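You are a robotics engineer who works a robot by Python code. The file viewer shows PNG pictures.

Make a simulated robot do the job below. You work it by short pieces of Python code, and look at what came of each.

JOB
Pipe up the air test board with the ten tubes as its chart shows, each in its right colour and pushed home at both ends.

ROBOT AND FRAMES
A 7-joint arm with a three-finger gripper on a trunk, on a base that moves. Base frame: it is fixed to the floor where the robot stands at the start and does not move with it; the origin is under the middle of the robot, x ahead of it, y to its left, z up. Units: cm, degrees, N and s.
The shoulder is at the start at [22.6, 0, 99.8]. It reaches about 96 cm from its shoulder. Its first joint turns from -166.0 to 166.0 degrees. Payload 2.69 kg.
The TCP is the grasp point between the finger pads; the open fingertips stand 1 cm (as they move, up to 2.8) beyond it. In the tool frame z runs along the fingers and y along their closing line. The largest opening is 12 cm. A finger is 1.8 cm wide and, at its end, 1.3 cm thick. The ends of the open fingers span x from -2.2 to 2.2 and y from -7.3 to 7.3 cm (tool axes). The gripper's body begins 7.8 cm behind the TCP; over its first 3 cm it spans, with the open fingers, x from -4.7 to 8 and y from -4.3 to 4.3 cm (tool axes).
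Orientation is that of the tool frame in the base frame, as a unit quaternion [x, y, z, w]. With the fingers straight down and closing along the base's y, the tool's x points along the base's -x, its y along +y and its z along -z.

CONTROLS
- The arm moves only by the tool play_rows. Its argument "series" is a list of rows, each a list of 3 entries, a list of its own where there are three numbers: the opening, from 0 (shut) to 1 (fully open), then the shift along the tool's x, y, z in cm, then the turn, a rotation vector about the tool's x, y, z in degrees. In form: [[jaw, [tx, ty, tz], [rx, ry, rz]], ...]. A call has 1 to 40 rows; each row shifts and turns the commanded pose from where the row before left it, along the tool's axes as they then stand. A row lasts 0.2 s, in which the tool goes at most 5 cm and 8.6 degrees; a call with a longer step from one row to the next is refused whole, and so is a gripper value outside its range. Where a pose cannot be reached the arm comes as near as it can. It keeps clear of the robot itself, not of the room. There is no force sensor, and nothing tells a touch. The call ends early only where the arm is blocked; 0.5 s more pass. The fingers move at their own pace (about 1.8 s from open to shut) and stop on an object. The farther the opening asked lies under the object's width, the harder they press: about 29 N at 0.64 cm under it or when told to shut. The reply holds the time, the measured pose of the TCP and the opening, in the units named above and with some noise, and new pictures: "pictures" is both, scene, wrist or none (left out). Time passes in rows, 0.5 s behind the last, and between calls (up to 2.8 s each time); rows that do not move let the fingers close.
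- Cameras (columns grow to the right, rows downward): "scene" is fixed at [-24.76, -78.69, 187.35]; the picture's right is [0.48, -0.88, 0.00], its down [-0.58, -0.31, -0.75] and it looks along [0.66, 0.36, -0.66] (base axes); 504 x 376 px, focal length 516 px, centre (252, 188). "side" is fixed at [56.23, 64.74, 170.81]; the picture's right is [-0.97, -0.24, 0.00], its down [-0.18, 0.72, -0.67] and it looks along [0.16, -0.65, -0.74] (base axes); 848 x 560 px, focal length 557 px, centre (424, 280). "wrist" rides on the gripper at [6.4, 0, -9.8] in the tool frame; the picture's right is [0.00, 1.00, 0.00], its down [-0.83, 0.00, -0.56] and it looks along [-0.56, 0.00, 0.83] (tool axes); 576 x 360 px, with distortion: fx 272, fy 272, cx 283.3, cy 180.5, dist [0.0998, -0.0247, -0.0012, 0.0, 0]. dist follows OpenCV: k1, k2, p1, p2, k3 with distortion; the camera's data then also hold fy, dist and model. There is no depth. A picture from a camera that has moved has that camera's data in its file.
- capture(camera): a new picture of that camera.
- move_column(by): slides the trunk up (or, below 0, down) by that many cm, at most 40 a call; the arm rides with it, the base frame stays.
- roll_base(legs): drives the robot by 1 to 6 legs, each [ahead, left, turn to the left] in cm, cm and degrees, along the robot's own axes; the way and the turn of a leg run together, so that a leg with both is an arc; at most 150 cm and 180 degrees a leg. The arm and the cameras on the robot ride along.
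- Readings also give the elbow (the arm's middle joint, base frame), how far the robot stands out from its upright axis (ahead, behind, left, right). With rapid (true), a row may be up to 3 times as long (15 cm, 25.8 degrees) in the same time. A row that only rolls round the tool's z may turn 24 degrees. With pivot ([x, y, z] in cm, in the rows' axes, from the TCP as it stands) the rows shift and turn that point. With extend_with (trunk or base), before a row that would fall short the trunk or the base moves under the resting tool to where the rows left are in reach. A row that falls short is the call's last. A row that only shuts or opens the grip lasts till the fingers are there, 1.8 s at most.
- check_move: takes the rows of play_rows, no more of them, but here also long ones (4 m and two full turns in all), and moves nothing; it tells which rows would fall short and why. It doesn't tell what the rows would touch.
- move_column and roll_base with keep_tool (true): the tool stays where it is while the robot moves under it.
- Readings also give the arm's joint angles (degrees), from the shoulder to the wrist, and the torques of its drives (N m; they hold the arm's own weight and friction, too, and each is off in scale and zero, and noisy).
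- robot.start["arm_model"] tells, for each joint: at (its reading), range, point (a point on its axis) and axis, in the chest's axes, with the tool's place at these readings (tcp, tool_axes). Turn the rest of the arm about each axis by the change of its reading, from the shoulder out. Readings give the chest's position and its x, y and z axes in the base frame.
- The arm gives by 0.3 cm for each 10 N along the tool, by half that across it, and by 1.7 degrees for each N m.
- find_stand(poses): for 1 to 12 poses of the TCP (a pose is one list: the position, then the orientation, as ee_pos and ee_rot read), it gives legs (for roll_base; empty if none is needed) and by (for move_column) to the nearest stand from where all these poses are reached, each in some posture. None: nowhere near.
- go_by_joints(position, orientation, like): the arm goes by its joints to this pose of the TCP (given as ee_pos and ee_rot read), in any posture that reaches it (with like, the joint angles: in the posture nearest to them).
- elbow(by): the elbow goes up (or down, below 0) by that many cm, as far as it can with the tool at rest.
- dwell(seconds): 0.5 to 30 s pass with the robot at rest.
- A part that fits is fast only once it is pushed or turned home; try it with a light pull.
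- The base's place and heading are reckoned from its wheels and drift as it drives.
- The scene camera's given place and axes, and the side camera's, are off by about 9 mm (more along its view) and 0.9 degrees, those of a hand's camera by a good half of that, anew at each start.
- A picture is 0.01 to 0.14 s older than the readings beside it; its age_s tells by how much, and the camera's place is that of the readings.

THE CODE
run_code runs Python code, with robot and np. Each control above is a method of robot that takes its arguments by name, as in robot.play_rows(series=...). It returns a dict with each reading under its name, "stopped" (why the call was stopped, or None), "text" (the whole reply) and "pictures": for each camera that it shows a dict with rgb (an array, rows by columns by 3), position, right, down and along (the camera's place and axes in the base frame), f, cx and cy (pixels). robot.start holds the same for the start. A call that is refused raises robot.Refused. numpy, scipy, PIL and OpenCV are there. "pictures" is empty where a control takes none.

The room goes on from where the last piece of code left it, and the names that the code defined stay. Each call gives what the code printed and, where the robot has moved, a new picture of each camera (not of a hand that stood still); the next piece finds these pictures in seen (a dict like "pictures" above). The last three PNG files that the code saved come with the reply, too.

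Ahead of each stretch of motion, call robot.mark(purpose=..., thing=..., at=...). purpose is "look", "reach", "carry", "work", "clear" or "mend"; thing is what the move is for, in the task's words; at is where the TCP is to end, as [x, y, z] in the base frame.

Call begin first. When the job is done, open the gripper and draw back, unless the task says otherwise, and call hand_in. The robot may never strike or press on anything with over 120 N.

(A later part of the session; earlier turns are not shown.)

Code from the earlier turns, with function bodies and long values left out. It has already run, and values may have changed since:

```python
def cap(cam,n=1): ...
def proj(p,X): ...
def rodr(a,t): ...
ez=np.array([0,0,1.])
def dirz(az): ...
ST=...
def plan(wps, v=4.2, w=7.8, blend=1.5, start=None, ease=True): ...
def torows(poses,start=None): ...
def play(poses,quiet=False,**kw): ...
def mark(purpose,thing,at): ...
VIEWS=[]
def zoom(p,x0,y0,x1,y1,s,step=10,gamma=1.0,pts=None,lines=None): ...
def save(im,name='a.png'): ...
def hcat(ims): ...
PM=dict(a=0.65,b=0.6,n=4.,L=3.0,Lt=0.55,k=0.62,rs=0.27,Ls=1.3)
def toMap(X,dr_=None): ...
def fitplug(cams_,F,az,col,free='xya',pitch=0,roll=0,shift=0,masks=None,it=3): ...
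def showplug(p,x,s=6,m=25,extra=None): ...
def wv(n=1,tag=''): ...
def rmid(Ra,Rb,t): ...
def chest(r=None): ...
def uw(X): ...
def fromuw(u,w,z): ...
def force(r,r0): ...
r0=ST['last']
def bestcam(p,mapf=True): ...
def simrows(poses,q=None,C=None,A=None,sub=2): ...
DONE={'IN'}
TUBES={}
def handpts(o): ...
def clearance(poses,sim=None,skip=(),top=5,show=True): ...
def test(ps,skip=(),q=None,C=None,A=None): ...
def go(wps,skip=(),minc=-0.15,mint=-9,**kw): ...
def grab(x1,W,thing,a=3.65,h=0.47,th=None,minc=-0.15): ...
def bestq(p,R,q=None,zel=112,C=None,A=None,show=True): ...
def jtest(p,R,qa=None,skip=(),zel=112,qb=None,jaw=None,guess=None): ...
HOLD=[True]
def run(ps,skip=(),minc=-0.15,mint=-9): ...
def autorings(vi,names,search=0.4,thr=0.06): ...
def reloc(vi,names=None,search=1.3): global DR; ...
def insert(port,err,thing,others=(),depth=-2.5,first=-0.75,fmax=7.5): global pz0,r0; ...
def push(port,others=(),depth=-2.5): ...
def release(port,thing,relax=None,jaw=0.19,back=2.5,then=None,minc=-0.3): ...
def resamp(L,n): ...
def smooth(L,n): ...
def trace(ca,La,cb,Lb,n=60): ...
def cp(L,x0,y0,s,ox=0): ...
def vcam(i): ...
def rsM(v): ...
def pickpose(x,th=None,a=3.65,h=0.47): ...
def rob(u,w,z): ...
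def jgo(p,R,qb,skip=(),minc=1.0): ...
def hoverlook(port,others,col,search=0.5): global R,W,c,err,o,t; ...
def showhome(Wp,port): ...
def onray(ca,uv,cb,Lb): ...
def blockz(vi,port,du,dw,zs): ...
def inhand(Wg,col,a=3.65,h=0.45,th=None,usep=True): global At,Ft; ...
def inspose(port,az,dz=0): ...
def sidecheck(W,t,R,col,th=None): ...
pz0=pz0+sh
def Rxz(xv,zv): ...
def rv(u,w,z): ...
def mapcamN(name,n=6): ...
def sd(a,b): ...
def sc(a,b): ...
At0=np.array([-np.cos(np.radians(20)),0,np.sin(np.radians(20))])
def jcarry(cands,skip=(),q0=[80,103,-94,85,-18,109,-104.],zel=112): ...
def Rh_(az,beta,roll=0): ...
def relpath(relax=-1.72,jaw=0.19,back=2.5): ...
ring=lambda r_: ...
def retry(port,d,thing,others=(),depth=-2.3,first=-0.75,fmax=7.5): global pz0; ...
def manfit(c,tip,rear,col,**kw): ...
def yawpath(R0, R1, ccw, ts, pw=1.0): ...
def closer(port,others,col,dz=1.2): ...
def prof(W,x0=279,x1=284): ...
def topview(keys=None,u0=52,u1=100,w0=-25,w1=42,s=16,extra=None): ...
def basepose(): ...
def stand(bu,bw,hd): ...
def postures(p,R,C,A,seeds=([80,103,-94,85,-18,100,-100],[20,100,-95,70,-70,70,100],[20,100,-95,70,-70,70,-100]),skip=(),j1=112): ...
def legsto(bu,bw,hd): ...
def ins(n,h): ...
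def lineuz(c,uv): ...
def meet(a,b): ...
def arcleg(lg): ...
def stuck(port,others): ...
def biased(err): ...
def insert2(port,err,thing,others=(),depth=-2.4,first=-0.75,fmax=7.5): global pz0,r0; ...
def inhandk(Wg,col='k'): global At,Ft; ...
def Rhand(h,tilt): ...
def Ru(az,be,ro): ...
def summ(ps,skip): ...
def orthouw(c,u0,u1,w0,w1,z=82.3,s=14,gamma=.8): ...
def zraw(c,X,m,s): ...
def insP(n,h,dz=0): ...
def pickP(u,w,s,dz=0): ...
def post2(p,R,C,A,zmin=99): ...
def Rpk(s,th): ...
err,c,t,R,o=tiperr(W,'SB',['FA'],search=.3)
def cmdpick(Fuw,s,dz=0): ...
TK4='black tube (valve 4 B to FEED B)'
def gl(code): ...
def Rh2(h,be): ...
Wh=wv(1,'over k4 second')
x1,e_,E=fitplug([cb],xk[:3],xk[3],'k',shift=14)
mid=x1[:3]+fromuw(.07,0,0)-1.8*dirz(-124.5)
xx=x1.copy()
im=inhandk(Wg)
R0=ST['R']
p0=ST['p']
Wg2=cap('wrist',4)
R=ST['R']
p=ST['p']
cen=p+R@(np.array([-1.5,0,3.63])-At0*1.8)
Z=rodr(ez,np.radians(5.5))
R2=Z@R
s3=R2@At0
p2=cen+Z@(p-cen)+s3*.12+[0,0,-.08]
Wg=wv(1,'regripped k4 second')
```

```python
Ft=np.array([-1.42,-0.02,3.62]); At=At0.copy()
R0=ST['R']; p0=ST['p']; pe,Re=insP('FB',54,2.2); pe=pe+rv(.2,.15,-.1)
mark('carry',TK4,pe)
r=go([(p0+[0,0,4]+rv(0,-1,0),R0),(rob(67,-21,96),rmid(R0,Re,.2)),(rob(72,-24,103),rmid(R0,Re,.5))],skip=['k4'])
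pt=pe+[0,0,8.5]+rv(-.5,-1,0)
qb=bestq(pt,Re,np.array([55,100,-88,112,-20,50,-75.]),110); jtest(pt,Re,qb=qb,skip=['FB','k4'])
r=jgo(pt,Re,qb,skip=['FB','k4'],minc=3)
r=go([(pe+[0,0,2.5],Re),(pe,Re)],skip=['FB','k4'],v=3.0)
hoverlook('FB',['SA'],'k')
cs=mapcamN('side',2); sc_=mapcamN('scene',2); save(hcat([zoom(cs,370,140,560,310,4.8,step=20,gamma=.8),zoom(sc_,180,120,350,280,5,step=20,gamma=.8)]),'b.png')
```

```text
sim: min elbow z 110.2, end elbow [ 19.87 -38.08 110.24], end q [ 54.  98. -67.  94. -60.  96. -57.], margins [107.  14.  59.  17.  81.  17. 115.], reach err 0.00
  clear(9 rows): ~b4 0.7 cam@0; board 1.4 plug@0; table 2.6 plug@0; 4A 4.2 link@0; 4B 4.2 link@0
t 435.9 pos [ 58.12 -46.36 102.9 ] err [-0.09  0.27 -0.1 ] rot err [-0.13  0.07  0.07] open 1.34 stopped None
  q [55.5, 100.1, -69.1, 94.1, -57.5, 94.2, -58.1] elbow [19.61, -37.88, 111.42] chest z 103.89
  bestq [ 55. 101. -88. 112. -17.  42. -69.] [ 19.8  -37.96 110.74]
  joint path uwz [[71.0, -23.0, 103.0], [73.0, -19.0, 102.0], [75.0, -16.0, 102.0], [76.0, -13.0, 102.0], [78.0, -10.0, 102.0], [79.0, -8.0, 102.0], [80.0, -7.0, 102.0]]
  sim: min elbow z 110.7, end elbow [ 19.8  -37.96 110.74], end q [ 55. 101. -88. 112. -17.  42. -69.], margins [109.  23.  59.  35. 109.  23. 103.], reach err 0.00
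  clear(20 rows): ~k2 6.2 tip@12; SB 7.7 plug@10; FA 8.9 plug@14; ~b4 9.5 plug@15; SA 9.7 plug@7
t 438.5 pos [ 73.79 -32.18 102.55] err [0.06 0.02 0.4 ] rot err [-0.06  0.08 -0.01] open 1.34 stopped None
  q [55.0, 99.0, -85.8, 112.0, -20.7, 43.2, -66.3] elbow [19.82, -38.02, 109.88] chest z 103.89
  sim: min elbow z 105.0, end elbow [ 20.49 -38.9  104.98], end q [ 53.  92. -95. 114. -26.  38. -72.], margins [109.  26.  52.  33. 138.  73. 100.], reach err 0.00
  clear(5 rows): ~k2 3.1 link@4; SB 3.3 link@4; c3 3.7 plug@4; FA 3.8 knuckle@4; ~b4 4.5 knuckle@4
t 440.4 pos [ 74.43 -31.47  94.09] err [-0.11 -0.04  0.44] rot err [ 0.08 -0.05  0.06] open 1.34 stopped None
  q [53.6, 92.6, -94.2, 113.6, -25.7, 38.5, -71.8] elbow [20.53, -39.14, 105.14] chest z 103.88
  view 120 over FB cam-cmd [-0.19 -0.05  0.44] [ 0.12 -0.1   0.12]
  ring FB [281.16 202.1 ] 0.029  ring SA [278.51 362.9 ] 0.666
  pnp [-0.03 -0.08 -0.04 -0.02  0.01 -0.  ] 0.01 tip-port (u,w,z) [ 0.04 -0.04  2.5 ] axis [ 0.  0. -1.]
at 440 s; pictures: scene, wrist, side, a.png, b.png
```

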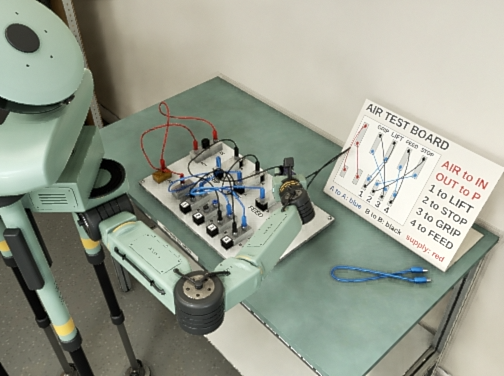

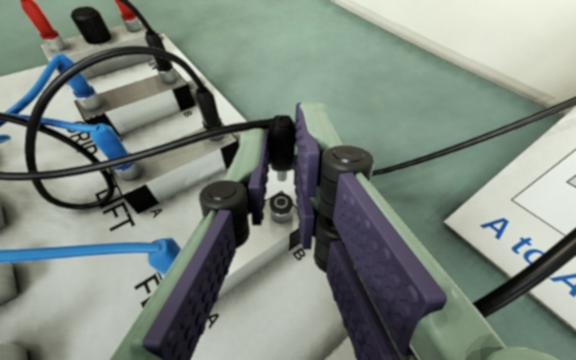

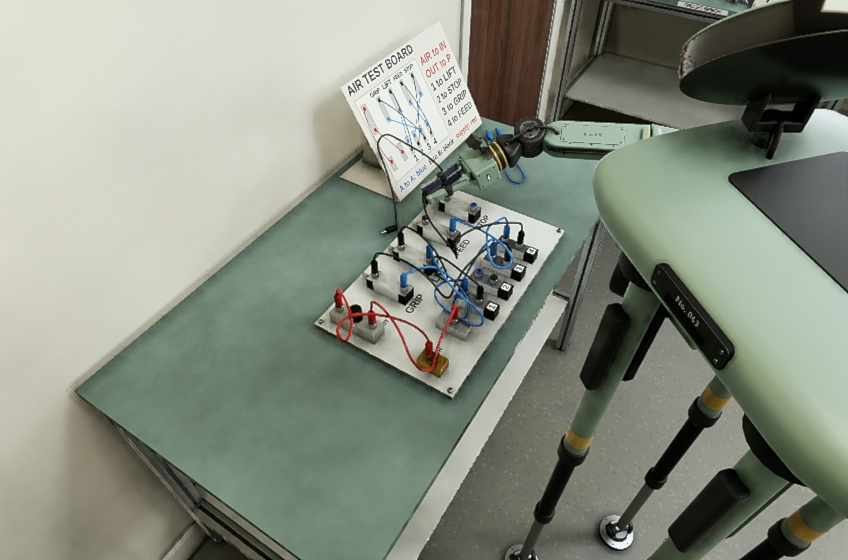

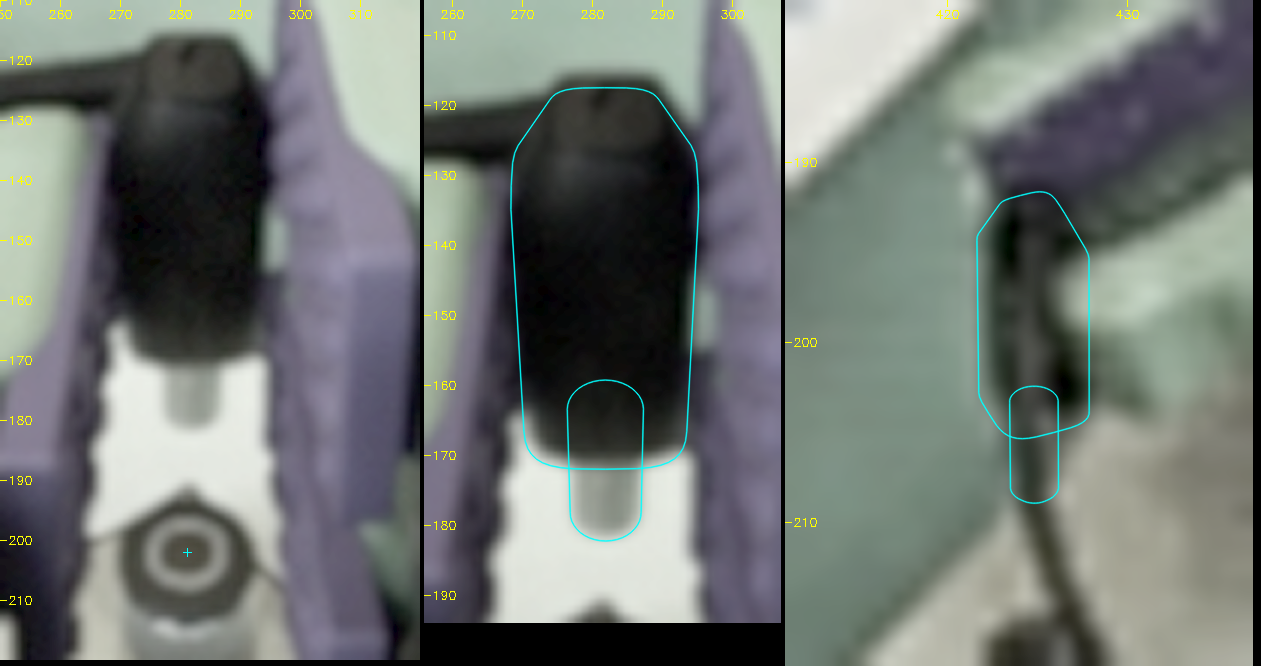

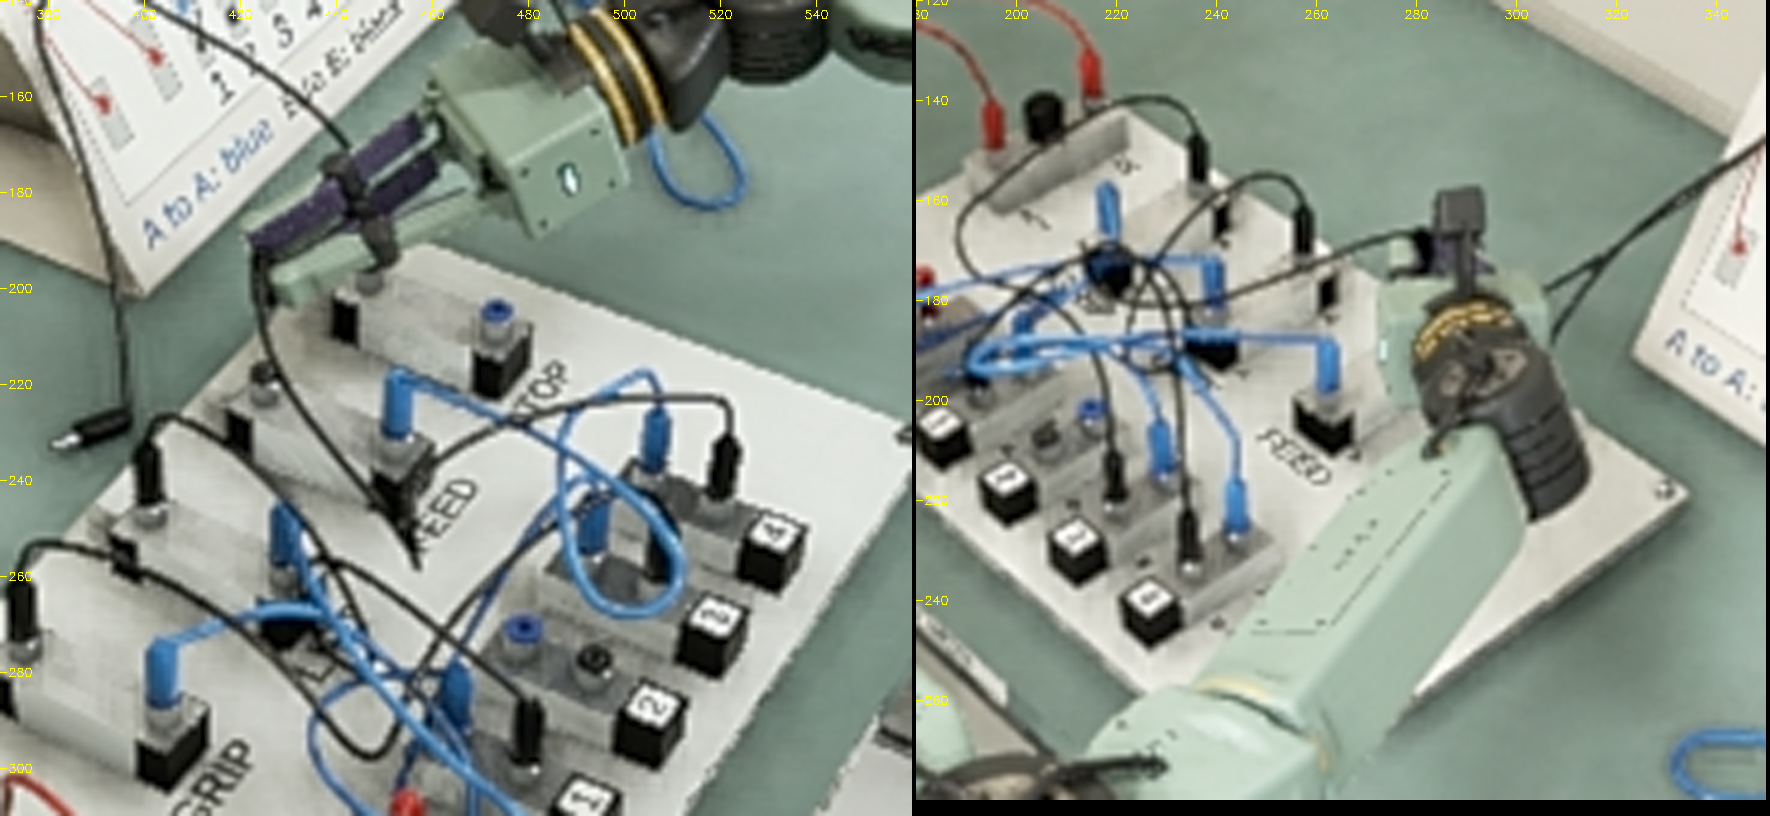

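```python
Wp=insert('FB',biased(err),TK4,depth=-2.45); showhome(Wp,'FB')
cs=mapcamN('side',4); sc_=mapcamN('scene',8); save(hcat([zoom(cs,370,140,560,310,4.8,step=20,gamma=.8),orthouw(sc_,66,98,-56,-22,s=24)]),'b.png')
```

```text
entered: F [ 0.58  0.6  -7.21] err [ 0.1  -0.05  0.79] open 1.34
  pushed: F [  1.97   0.43 -15.39] err [ 0.11 -0.02  1.3 ] open 1.34
  view 121 home FB cam-cmd [-0.16 -0.16  1.08] [ 0.51 -0.79  0.1 ]
at 443 s; pictures: scene, wrist, side, a.png, b.png
```

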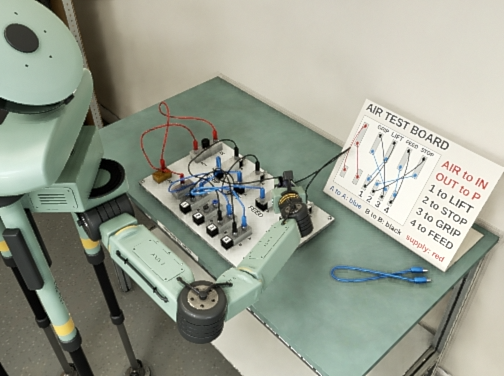

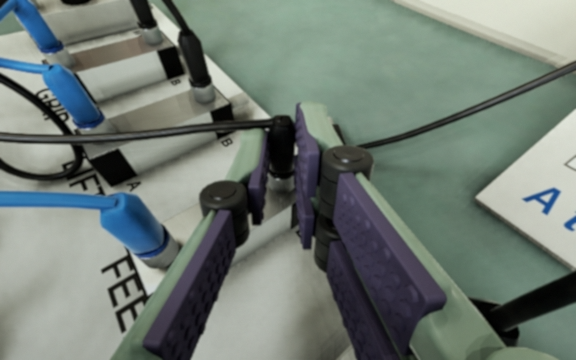

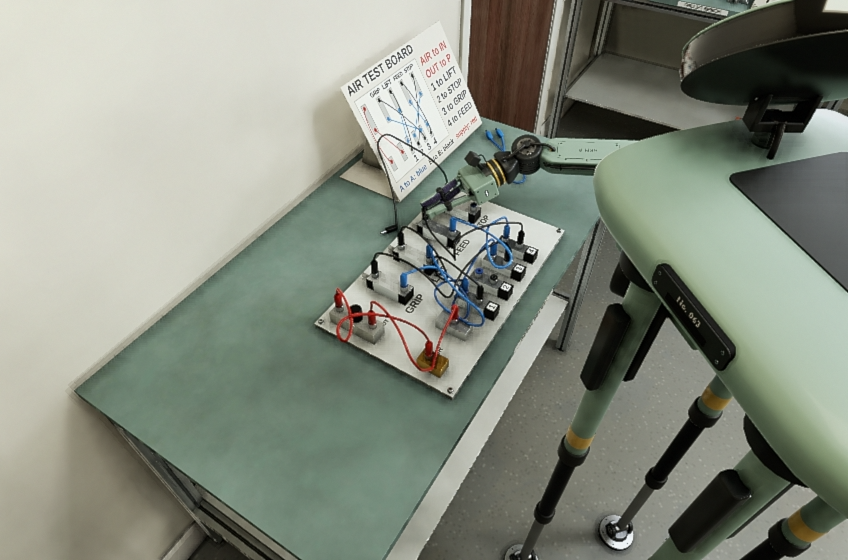

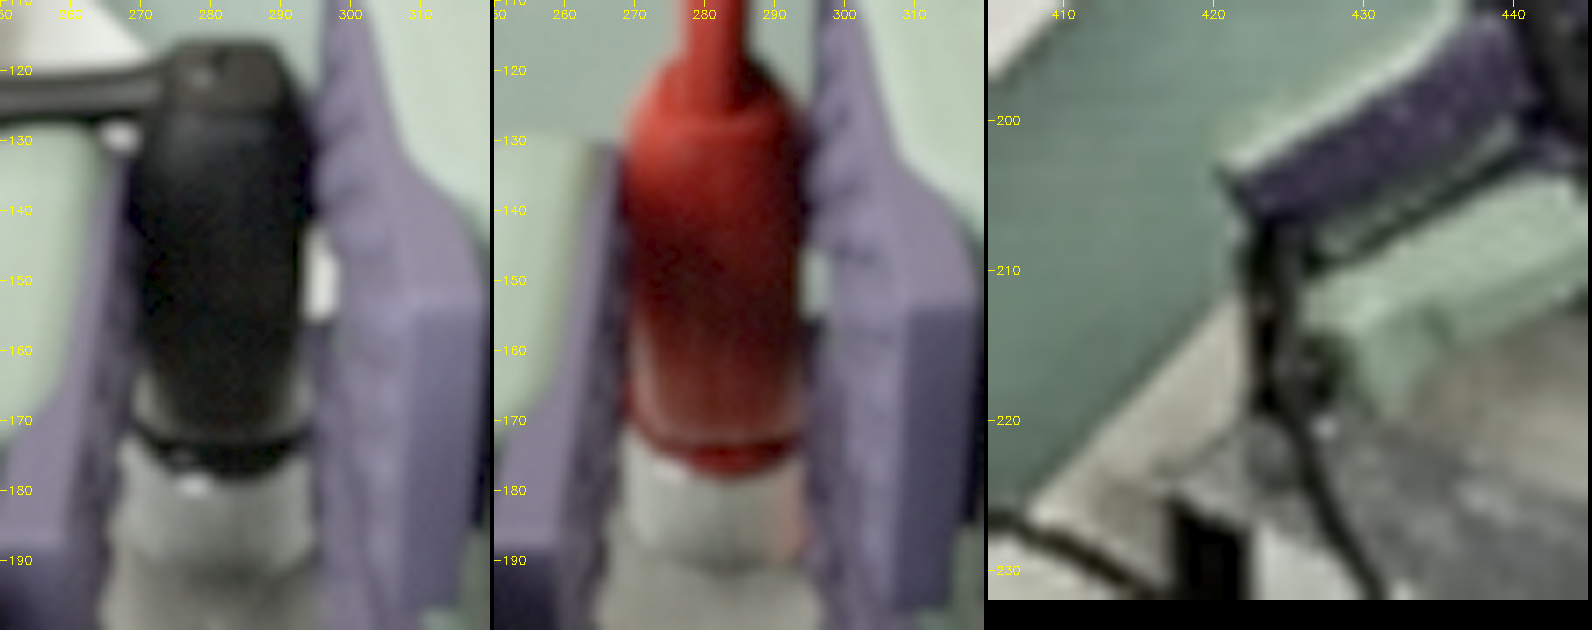

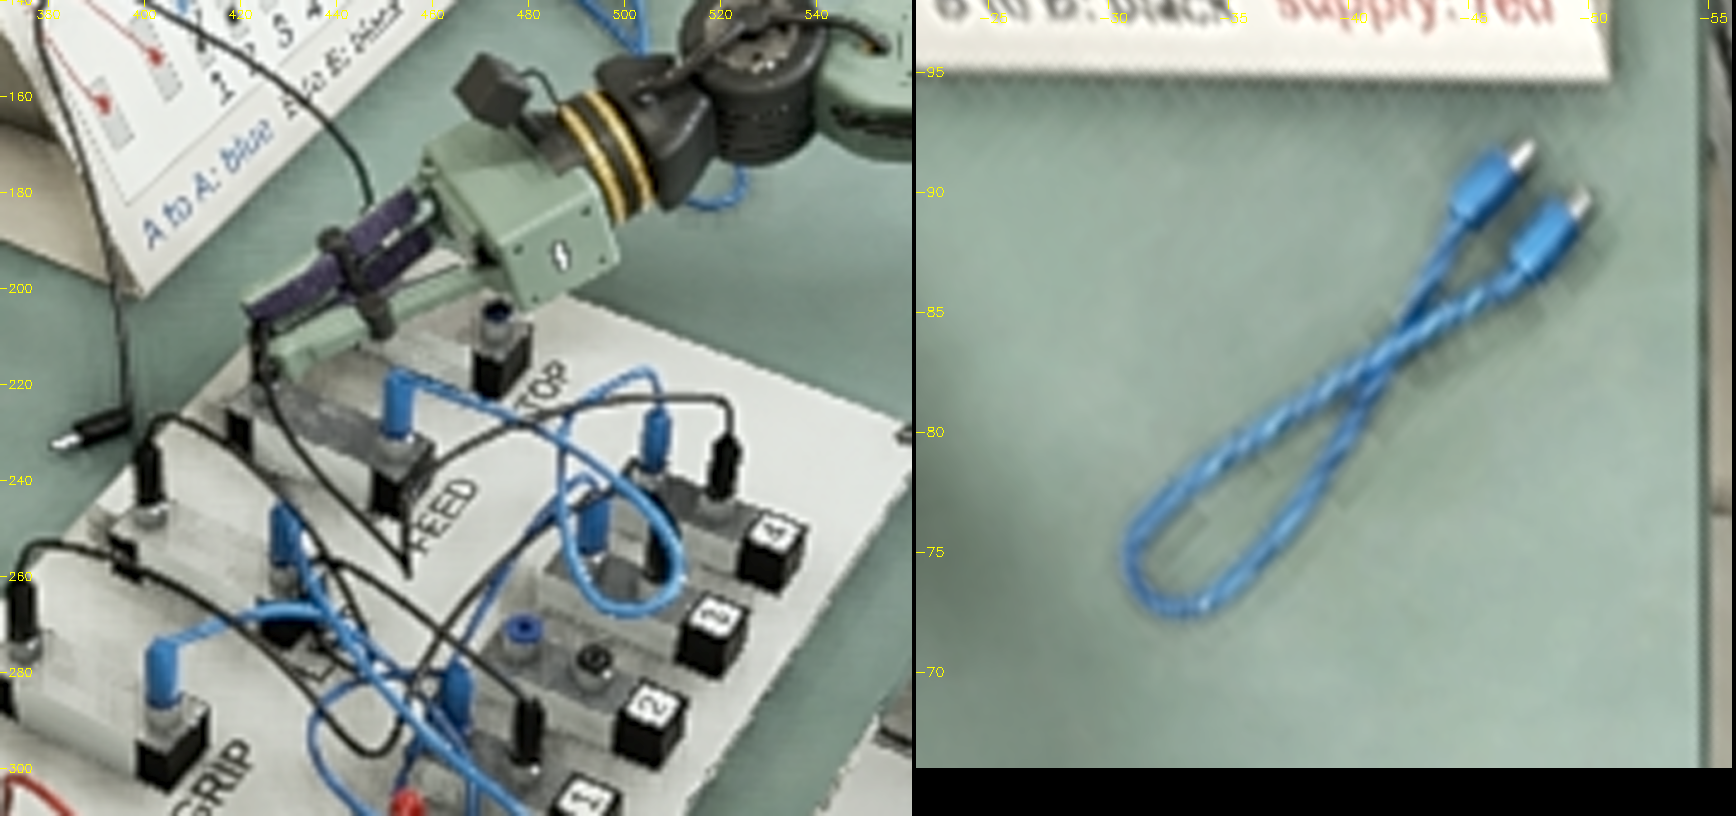

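```python
Wp0=Wp
r=play([(pz0+[0,0,-2.72],ST['R'],0.0)]); print(force(r,r0))
Wp=wv(1,'home FB again')
save(hcat([zoom(Wp0,260,155,305,200,12,gamma=.55,step=5),zoom(Wp,260,155,305,200,12,gamma=.55,step=5),zoom(VIEWS[116],260,155,305,200,12,gamma=.55,step=5)]),'a.png')
```

```text
t 443.1 pos [ 74.67 -31.36  89.98] err [ 0.08 -0.03  1.55] rot err [ 0.59 -1.09  0.2 ] open 1.34 stopped None
  q [53.3, 87.2, -98.0, 112.6, -28.4, 37.7, -75.5] elbow [20.67, -38.81, 101.74] chest z 104.03
[  2.03   0.64 -22.13]
  view 122 home FB again cam-cmd [-0.31 -0.15  1.3 ] [ 0.53 -1.15  0.14]
at 443 s; pictures: scene, wrist, side, a.png
```

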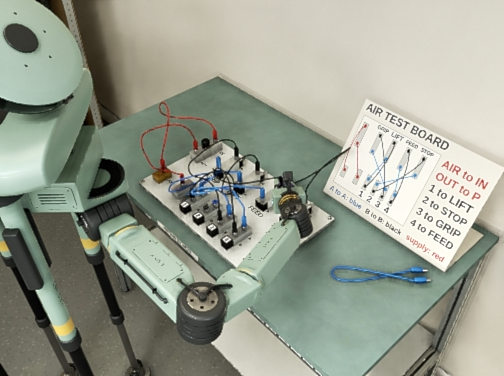

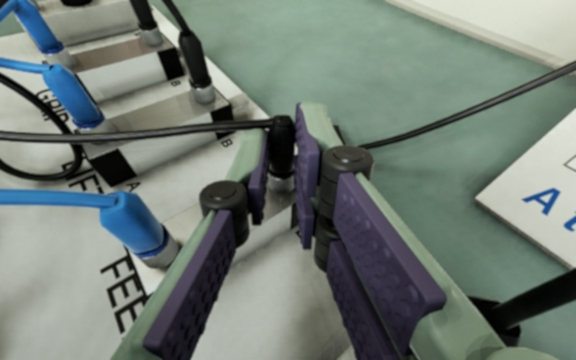

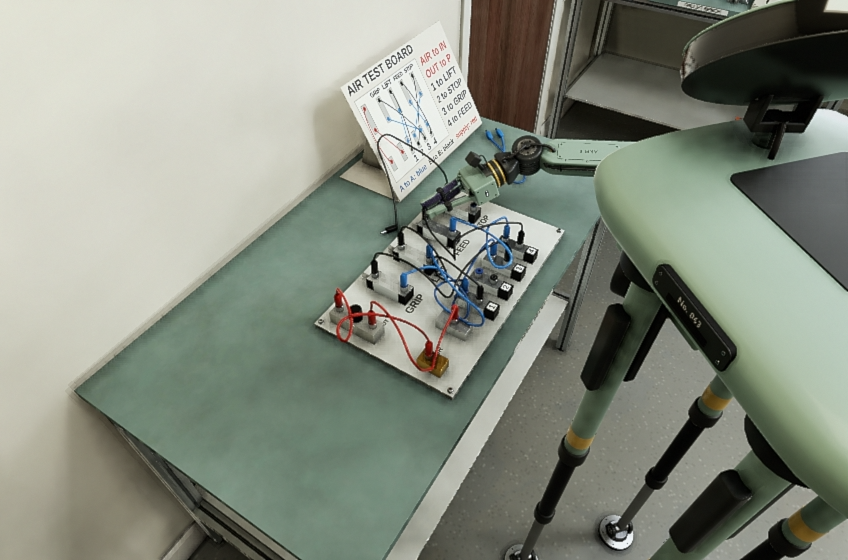

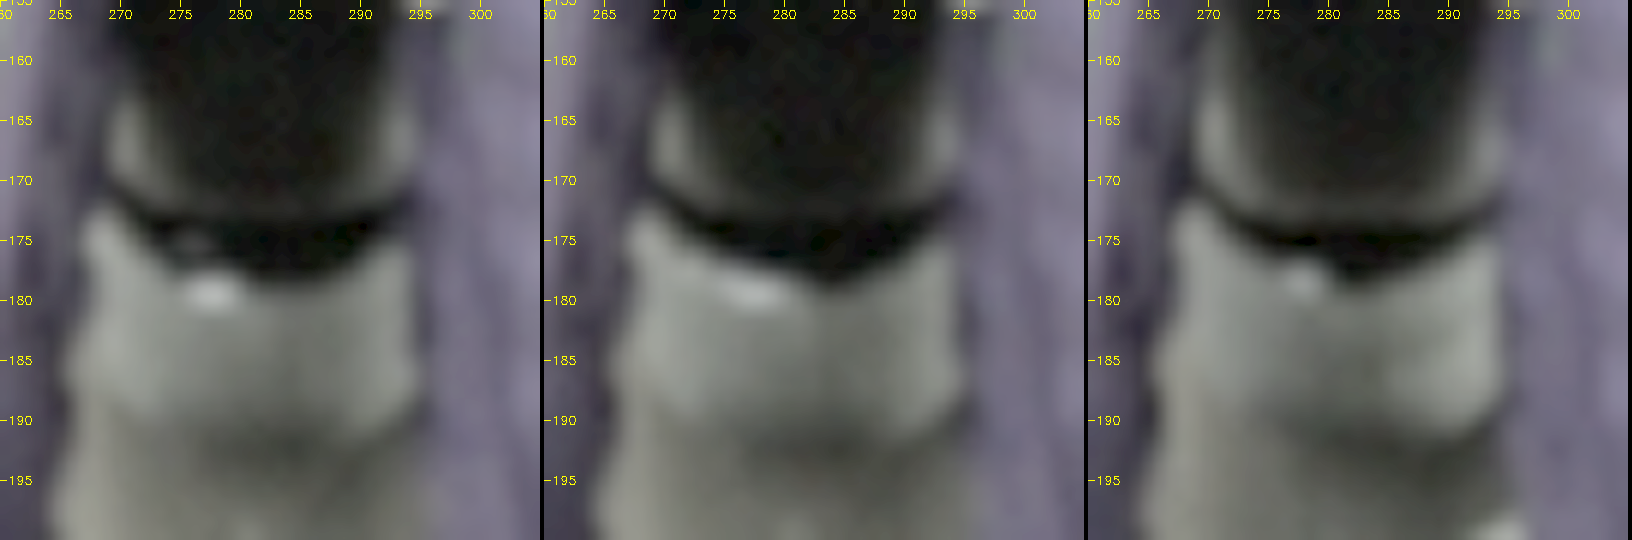

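```python
TB3='blue tube (valve 2 A to STOP A)'
xb=manfit(sc_,proj(sc_,[fromuw(90.3,-50.0,82.5)])[0],proj(sc_,[fromuw(86.4,-47.2,82.5)])[0],'b')
save(showplug(sc_,xb,12,16),'a.png')
TUBES['k4']=resamp(np.array([[61.9,-6.45,90.2],[62.3,-6,93],[64,-4,95],[67,-1,95],[70.5,3,95],[71,7,94],[69,8.5,92],[70,7,90.5],[76,3,90],[83,-1.5,90.5]]),40)
xx=xb.copy(); xx[3]-=5
pp,Rp=pickpose(xx); pre,w0,bk=relpath(relax=-1.8); R_=ST['R']
Rs=yawpath(R_,Rp,True,[.2,.7])
then=[(w0[0]+bk*.5+[0,0,6],R_,.19),(rob(78,-20,100),Rs[0]),(pp+rv(-2,5,11),Rs[1]),(pp+[0,0,6],Rp),(pp+[0,0,3],Rp)]
DONE.add('FB'); HOLD[0]=False
ps=pre+plan([w0]+then,start=pre[-1],v=3.8,blend=1.0)
sim,a,b=test(ps,skip=['FB','k4']); clearance(ps[5:],sim[5:],top=7); print([uw(toMap(s_[1][3])).round(0).tolist() for s_ in sim[::3]])
DONE.discard('FB'); HOLD[0]=True
```

```text
fit [ 68.29 -74.95  82.55 -61.81   0.     0.  ] [ 88.71 -49.11  82.55] 0.39 len 4.8
  sim: min elbow z 92.2, end elbow [ 57.75 -28.11  92.18], end q [ 164.  -66.  147.    2.  164. -115. -172.], margins [0. 0. 0. 0. 0. 0. 0.], reach err 117.71
  clear(23 rows): ~b4 -6.3 elbow@22; table -5.4 forearm@22; 4A -5.0 elbow@22; board -4.2 forearm@22; 4B -3.8 elbow@22
  clear(18 rows): ~b4 -6.3 elbow@17; table -5.4 forearm@17; 4A -5.0 elbow@17; ~k4 -4.8 upper@17; board -4.2 forearm@17; 4B -3.8 elbow@17; c4 -3.6 forearm@17
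[[34.0, -30.0, 102.0], [32.0, -30.0, 104.0], [33.0, -29.0, 110.0], [40.0, -28.0, 113.0], [50.0, -24.0, 114.0], [59.0, -17.0, 113.0], [60.0, -16.0, 113.0], [65.0, -7.0, 92.0]]
at 443 s; pictures: a.png
```

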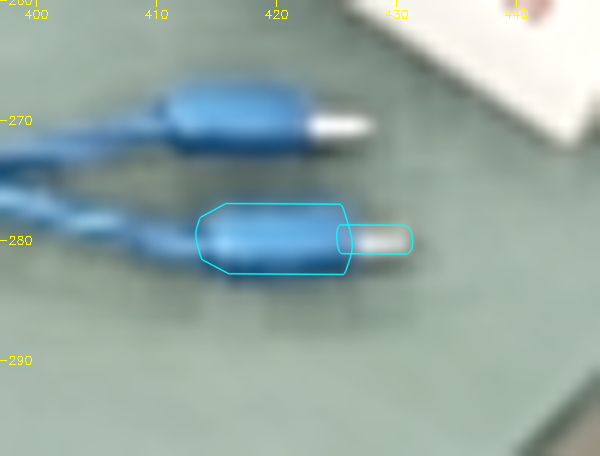

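```python
for i,(s_,p_) in enumerate(zip(sim,ps)):
    if i>8: print(i,uw(toMap(p_[0])).round(0),s_[0].round(0),round(s_[2],1))
C,A=chest()
for dy in (0,-5,-12):
    xx=xb.copy(); xx[3]+=dy; p_,R__=pickpose(xx)
    for dz in (0,4):
        m,q_,e_=post2(p_+[0,0,dz],R__,C,A,100); print(dy,dz,round(m),q_.round(0),e_.round(0))
```

```text
9 [ 79. -24.  99.] [ 43. 104. -91.  71. -31.  90. -88.] 0.0
10 [ 80. -26.  99.] [ 37. 105. -93.  62. -36.  96. -95.] 0.0
11 [ 81. -29.  98.] [  32.  106.  -95.   52.  -41.  101. -104.] 0.0
12 [ 82. -32.  98.] [  25.  106.  -99.   41.  -46.  105. -113.] 0.0
13 [ 83. -35.  98.] [  17.  106. -104.   27.  -51.  108. -125.] 0.0
14 [ 84. -38.  97.] [   5.  100.  -91.    2.  -76.  115. -141.] 4.7
15 [ 85. -41.  97.] [   7.  104.  -96.    2.  -80.  106. -172.] 13.5
16 [ 85. -43.  96.] [  14.   91.  -44.   32. -128.  115. -143.] 3.2
17 [ 86. -44.  95.] [   4.  100.  -47.    4. -132.  101. -159.] 0.7
18 [ 86. -45.  94.] [   3.  100.  -48.    2. -133.   94. -165.] 0.7
19 [ 87. -46.  93.] [   3.   98.  -17.    2. -164.   89. -172.] 2.4
20 [ 87. -47.  91.] [ 164.  -66.  147.    2.  164. -115. -172.] 117.7
21 [ 87. -47.  90.] [ 164.  -66.  147.    2.  164. -115. -172.] 117.5
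22 [ 87. -47.  88.] [ 164.  -66.  147.    2.  164. -115. -172.] 117.5
0 0 17 [  30.   97.  -98.   52.  -88.   70. -155.] [ 48. -26. 108.]
0 4 16 [  29.   97.  -90.   51.  -93.   76. -156.] [ 49. -26. 108.]
-5 0 23 [  29.   98. -100.   52.  -88.   70. -149.] [ 49. -26. 108.]
-5 4 21 [  28.   98.  -92.   51.  -93.   76. -151.] [ 49. -26. 109.]
-12 0 31 [  27.   96.  -96.   52.  -94.   73. -141.] [ 50. -26. 108.]
-12 4 29 [  27.   99.  -94.   50.  -92.   76. -143.] [ 50. -25. 109.]
at 443 s; pictures: none, as the robot has not moved
```

```python
xx=xb.copy(); xx[3]-=6
pp,Rp=pickpose(xx); Rs=yawpath(R_,Rp,True,[.25,.7],pw=.55)
then=[(w0[0]+bk*.5+[0,0,6],R_,.19),(rob(75,-19,100),Rs[0]),(rob(78,-33,97),Rs[1]),(pp+[0,0,6]+rv(-1.5,1.5,0),Rp),(pp+[0,0,3],Rp)]
DONE.add('FB'); HOLD[0]=False
ps=pre+plan([w0]+then,start=pre[-1],v=3.8,blend=1.0)
sim,a,b=test(ps,skip=['FB','k4']); b2_=clearance(ps[5:],sim[5:],top=7); print([uw(toMap(s_[1][3])).round(0).tolist() for s_ in sim[::3]])
ck=robot.check_move(series=torows(ps)); print(ck['text'][:400])
ok=min(v[0] for k,v in b.items() if k[0]!='~')>0.2 and a[2]<.3 and a[1].min()>5
if ok:
    mark('reach',TB3,pp); r=play(ps)
    Wh=wv(1,'over b3 first'); cb=bestcam(Wh)
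    x1,e_,E=fitplug([cb],xb[:3],xb[3],'b',shift=14); print(x1,uw(x1[:3]),e_)
    save(hcat([showplug(cb,x1,6,25),orthouw(cb,80,95,-54,-38,z=82.5,s=40)]),'a.png')
else: DONE.discard('FB'); HOLD[0]=True
```

```text
sim: min elbow z 102.3, end elbow [ 35.92 -40.58 108.57], end q [  28.   97.  -93.   51.  -92.   75. -149.], margins [107.  11.  48.  34.  72.  20.  23.], reach err 0.00
  clear(23 rows): SA 0.4 box@0; c3 0.5 tip@1; SB 1.6 link@1; FA 1.8 knuckle@1; c4 2.0 box@0
  clear(18 rows): table 3.1 tip@17; ~k2 3.3 tip@0; SB 4.1 tip@0; chart 5.5 tip@17; FA 5.7 tip@0; ~b4 6.3 tip@0; FB 6.9 tip@0
[[34.0, -30.0, 102.0], [32.0, -30.0, 104.0], [33.0, -29.0, 113.0], [35.0, -27.0, 118.0], [39.0, -27.0, 117.0], [42.0, -27.0, 116.0], [44.0, -27.0, 113.0], [48.0, -26.0, 109.0]]
every row is in reach
t 448.3 pos [ 64.46 -73.45  88.95] err [0.08 0.15 0.53] rot err [0.02 0.12 0.04] open 2.31 stopped None
  q [28.6, 99.5, -95.4, 51.8, -89.4, 74.5, -148.9] elbow [35.81, -40.65, 109.44] chest z 103.77
  view 123 over b3 first cam-cmd [0.13 0.06 0.67] [0.1  0.2  0.14]
[ 68.27 -74.93  82.55 -56.75   0.     0.  ] [ 88.68 -49.1   82.55] 0.6132547024486156
at 448 s; pictures: scene, wrist, side, a.png
```

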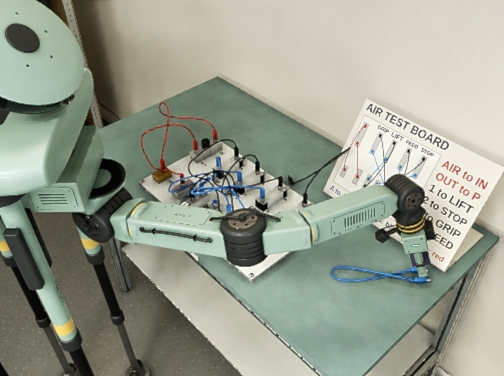

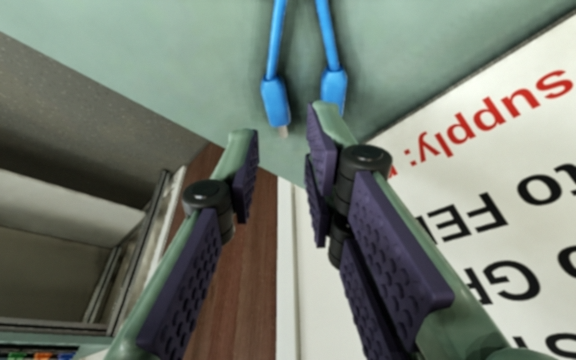

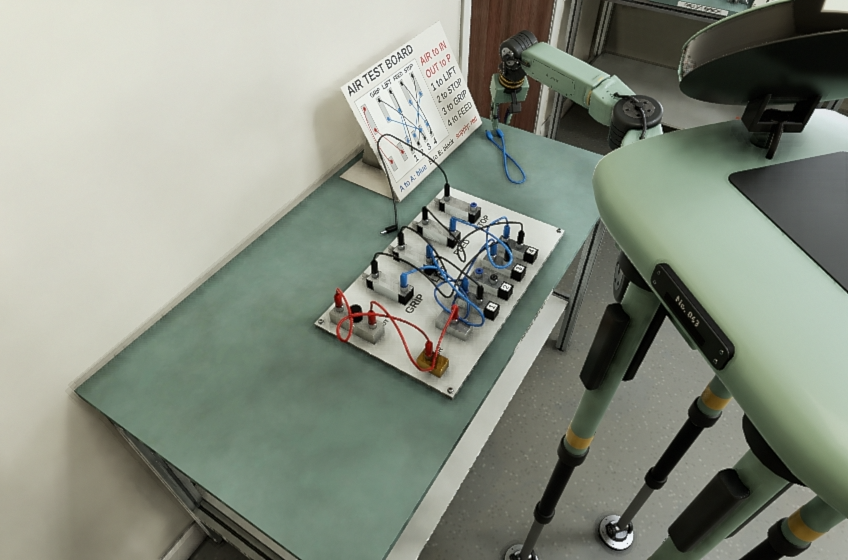

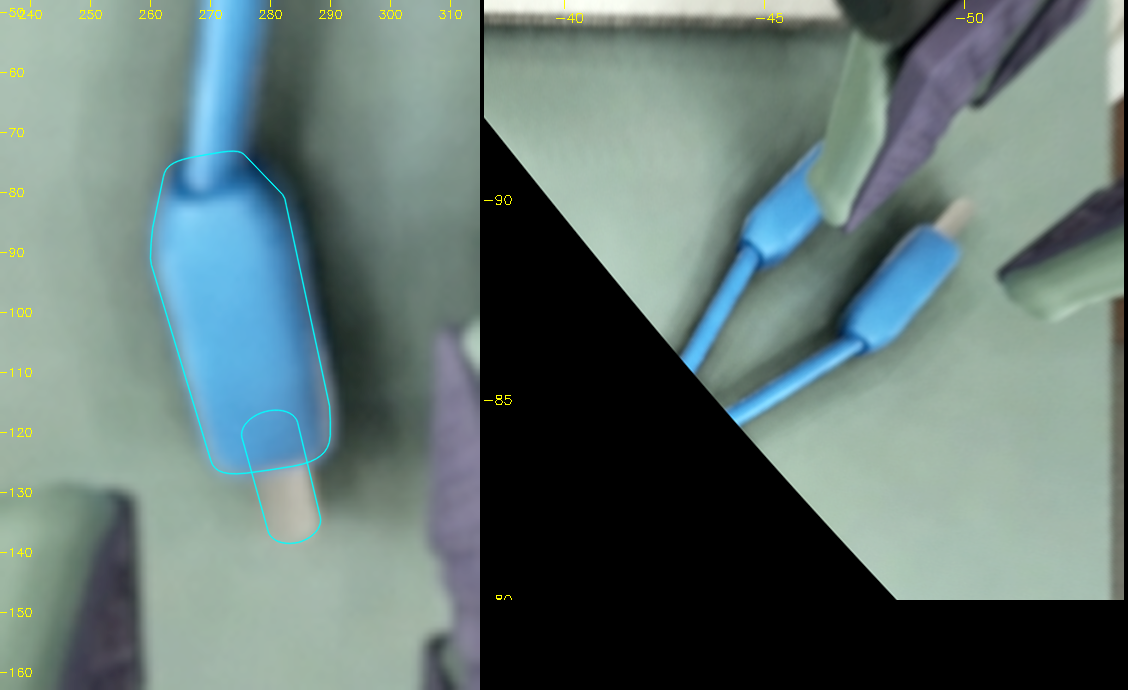

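```python
mid=x1[:3]-1.8*dirz(x1[3]); xx=x1.copy(); xx[3]-=2; xx[:3]=mid+1.8*dirz(xx[3])-.08*dirz(xx[3]+90)
r=grab(xx,Wh,TB3,minc=-.75)
Wg=wv(1,'gripped b3 first'); im=inhand(Wg,'b'); print(Ft,At); save(im,'a.png')
R0=ST['R']; p0=ST['p']
for h in (80,90):
    pe,Re=insP('SA',h,2.2); Rs=yawpath(R0,Re,False,[.12,.45,.85],pw=1.6)
    wps=[(p0+[0,0,3]+rv(-1,1,0),R0),(rob(82,-40,92),Rs[0]),(rob(77,-29,95),Rs[1]),(rob(75.5,-19,95),Rs[2]),(pe,Re)]
    ps=plan(wps); sim,a,b=test(ps,skip=['SA']); clearance(ps[3:],sim[3:],skip=['SA'])
    print([uw(toMap(s_[1][3])).round(0).tolist() for s_ in sim[::3]])
    pi_,_=insP('SA',h,-1.6); ps3=ps+plan([(pi_,Re,.19)],start=ps[-1]); sim3=simrows(ps3); clearance(ps3[-1:],sim3[-1:],skip=['SA'],top=7); print(uw(toMap(sim3[-1][1][3])),sim3[-1][0].round(0))
```

```text
sim: min elbow z 106.9, end elbow [ 34.57 -40.9  106.94], end q [  31.   96.  -95.   53.  -89.   70. -159.], margins [133.  26.  52.  50.  75.  42.  13.], reach err 0.00
  clear(6 rows): table -0.5 tip@3; chart 4.3 tip@3; board 19.2 elbow@3; ~b4 19.2 upper@0; ~k4 19.2 upper@5
t 450.2 pos [ 63.79 -73.88  85.5 ] err [0.01 0.05 0.69] rot err [-0.19 -0.34 -0.08] open 1.31 stopped None
  q [31.0, 95.9, -95.0, 53.1, -89.2, 70.4, -158.7] elbow [34.45, -40.9, 107.45] chest z 103.77
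  view 124 gripped b3 first cam-cmd [-0.08  0.02  0.66] [ 0.03 -0.3  -0.1 ]
  in hand [-1.26  0.04  3.53] 0.73 pitch free [-1.27  0.04  3.53] [2.37 0.47] 0.74
[-1.3   0.04  3.58] [-0.93  0.01  0.37]
  sim: min elbow z 101.3, end elbow [ 23.1  -39.64 101.29], end q [ 49.  86. -88.  86. -26.  86. -85.], margins [115.  17.  52.  54.  75.  15.  15.], reach err 0.00
  clear(18 rows): table 1.0 plug@0; c4 3.8 plug@17; SB 4.8 tip@17; ~k2 5.3 tip@17; chart 5.7 tip@0
  clear(15 rows): c4 3.8 plug@14; SB 4.8 tip@14; ~k2 5.3 tip@14; board 6.5 plug@14; table 6.8 plug@0
[[47.0, -27.0, 108.0], [42.0, -27.0, 113.0], [42.0, -27.0, 114.0], [42.0, -28.0, 112.0], [41.0, -29.0, 110.0], [38.0, -29.0, 104.0]]
  clear(1 rows): c4 -0.0 plug@0; board 2.7 plug@0; table 3.9 plug@0; SB 3.9 tip@0; ~k2 4.4 tip@0; c3 7.9 plug@0; v4 8.0 tip@0
[ 36.65 -29.31  99.4 ] [ 49.  83. -90.  86. -29.  86. -88.]
  sim: min elbow z 104.0, end elbow [ 27.51 -40.67 103.98], end q [ 42.  91. -93.  78. -21.  95. -94.], margins [122.  17.  52.  54.  75.  12.  15.], reach err 0.00
  clear(17 rows): table 1.0 plug@0; c4 3.8 plug@16; SB 4.6 tip@16; ~k2 5.1 tip@16; chart 5.7 tip@0
  clear(14 rows): c4 3.8 plug@13; SB 4.6 tip@13; ~k2 5.1 tip@13; board 6.5 plug@13; table 6.9 plug@0
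[[47.0, -27.0, 108.0], [42.0, -27.0, 113.0], [42.0, -27.0, 114.0], [43.0, -27.0, 112.0], [43.0, -28.0, 110.0], [41.0, -29.0, 105.0]]
  clear(1 rows): c4 -0.0 plug@0; board 2.7 plug@0; table 3.9 plug@0; SB 3.9 tip@0; ~k2 4.4 tip@0; c3 7.9 plug@0; v4 8.3 tip@0
[ 41.26 -28.88 102.07] [ 42.  88. -95.  77. -23.  94. -97.]
at 450 s; pictures: scene, wrist, side, a.png
```

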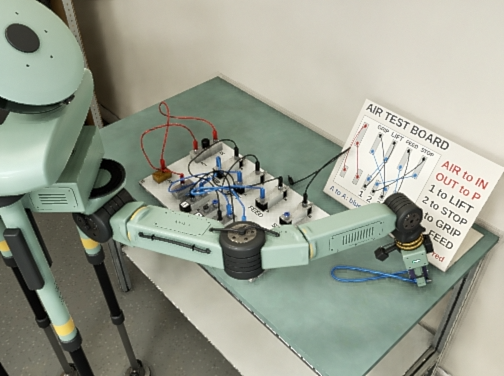

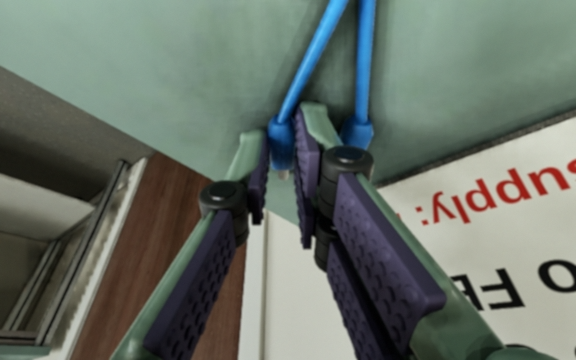

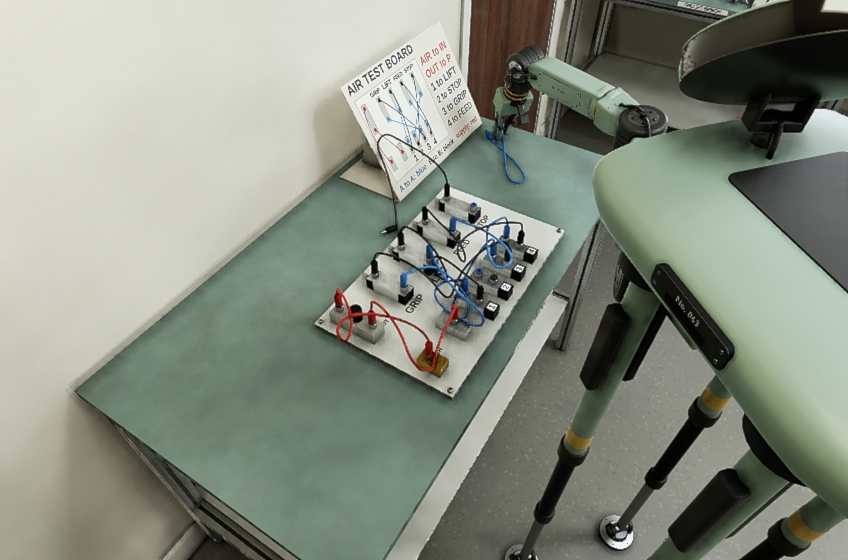

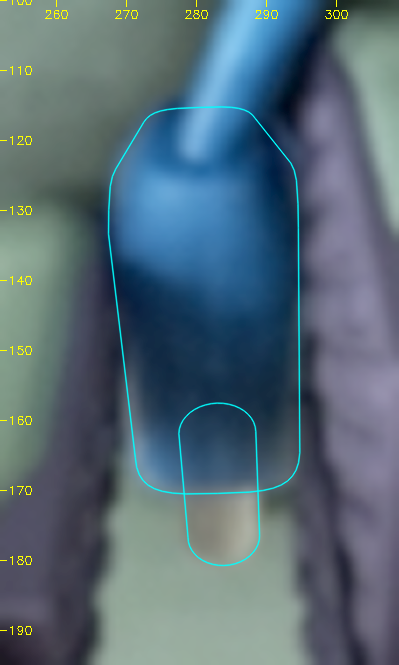

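```python
At=At0+np.array([0,.02,0]); At/=np.linalg.norm(At)
mark('carry',TB3,pe); r=go(wps[:3],v=3.6)
cs=mapcamN('side',1); sc_=mapcamN('scene',1); save(hcat([zoom(cs,420,90,620,280,4.3,step=20,gamma=.8),zoom(sc_,230,170,440,350,4.3,step=20,gamma=.8)]),'b.png')
```

```text
sim: min elbow z 107.8, end elbow [ 29.08 -39.3  114.31], end q [  40.  107.  -87.   81.  -70.   97. -117.], margins [124.  17.  52.  53.  75.  18.  14.], reach err 0.00
  clear(9 rows): table 0.7 plug@0; chart 5.5 tip@0; board 11.3 tip@8; c4 14.2 tip@8; SA 14.4 tip@8
t 452.4 pos [ 61.06 -52.96  95.72] err [-0.13  0.09  0.72] rot err [ 0.2  -0.06  0.11] open 1.31 stopped None
  q [40.1, 108.5, -88.5, 80.6, -67.8, 96.6, -117.7] elbow [29.22, -39.08, 115.45] chest z 103.77
at 452 s; pictures: scene, wrist, side, b.png
```

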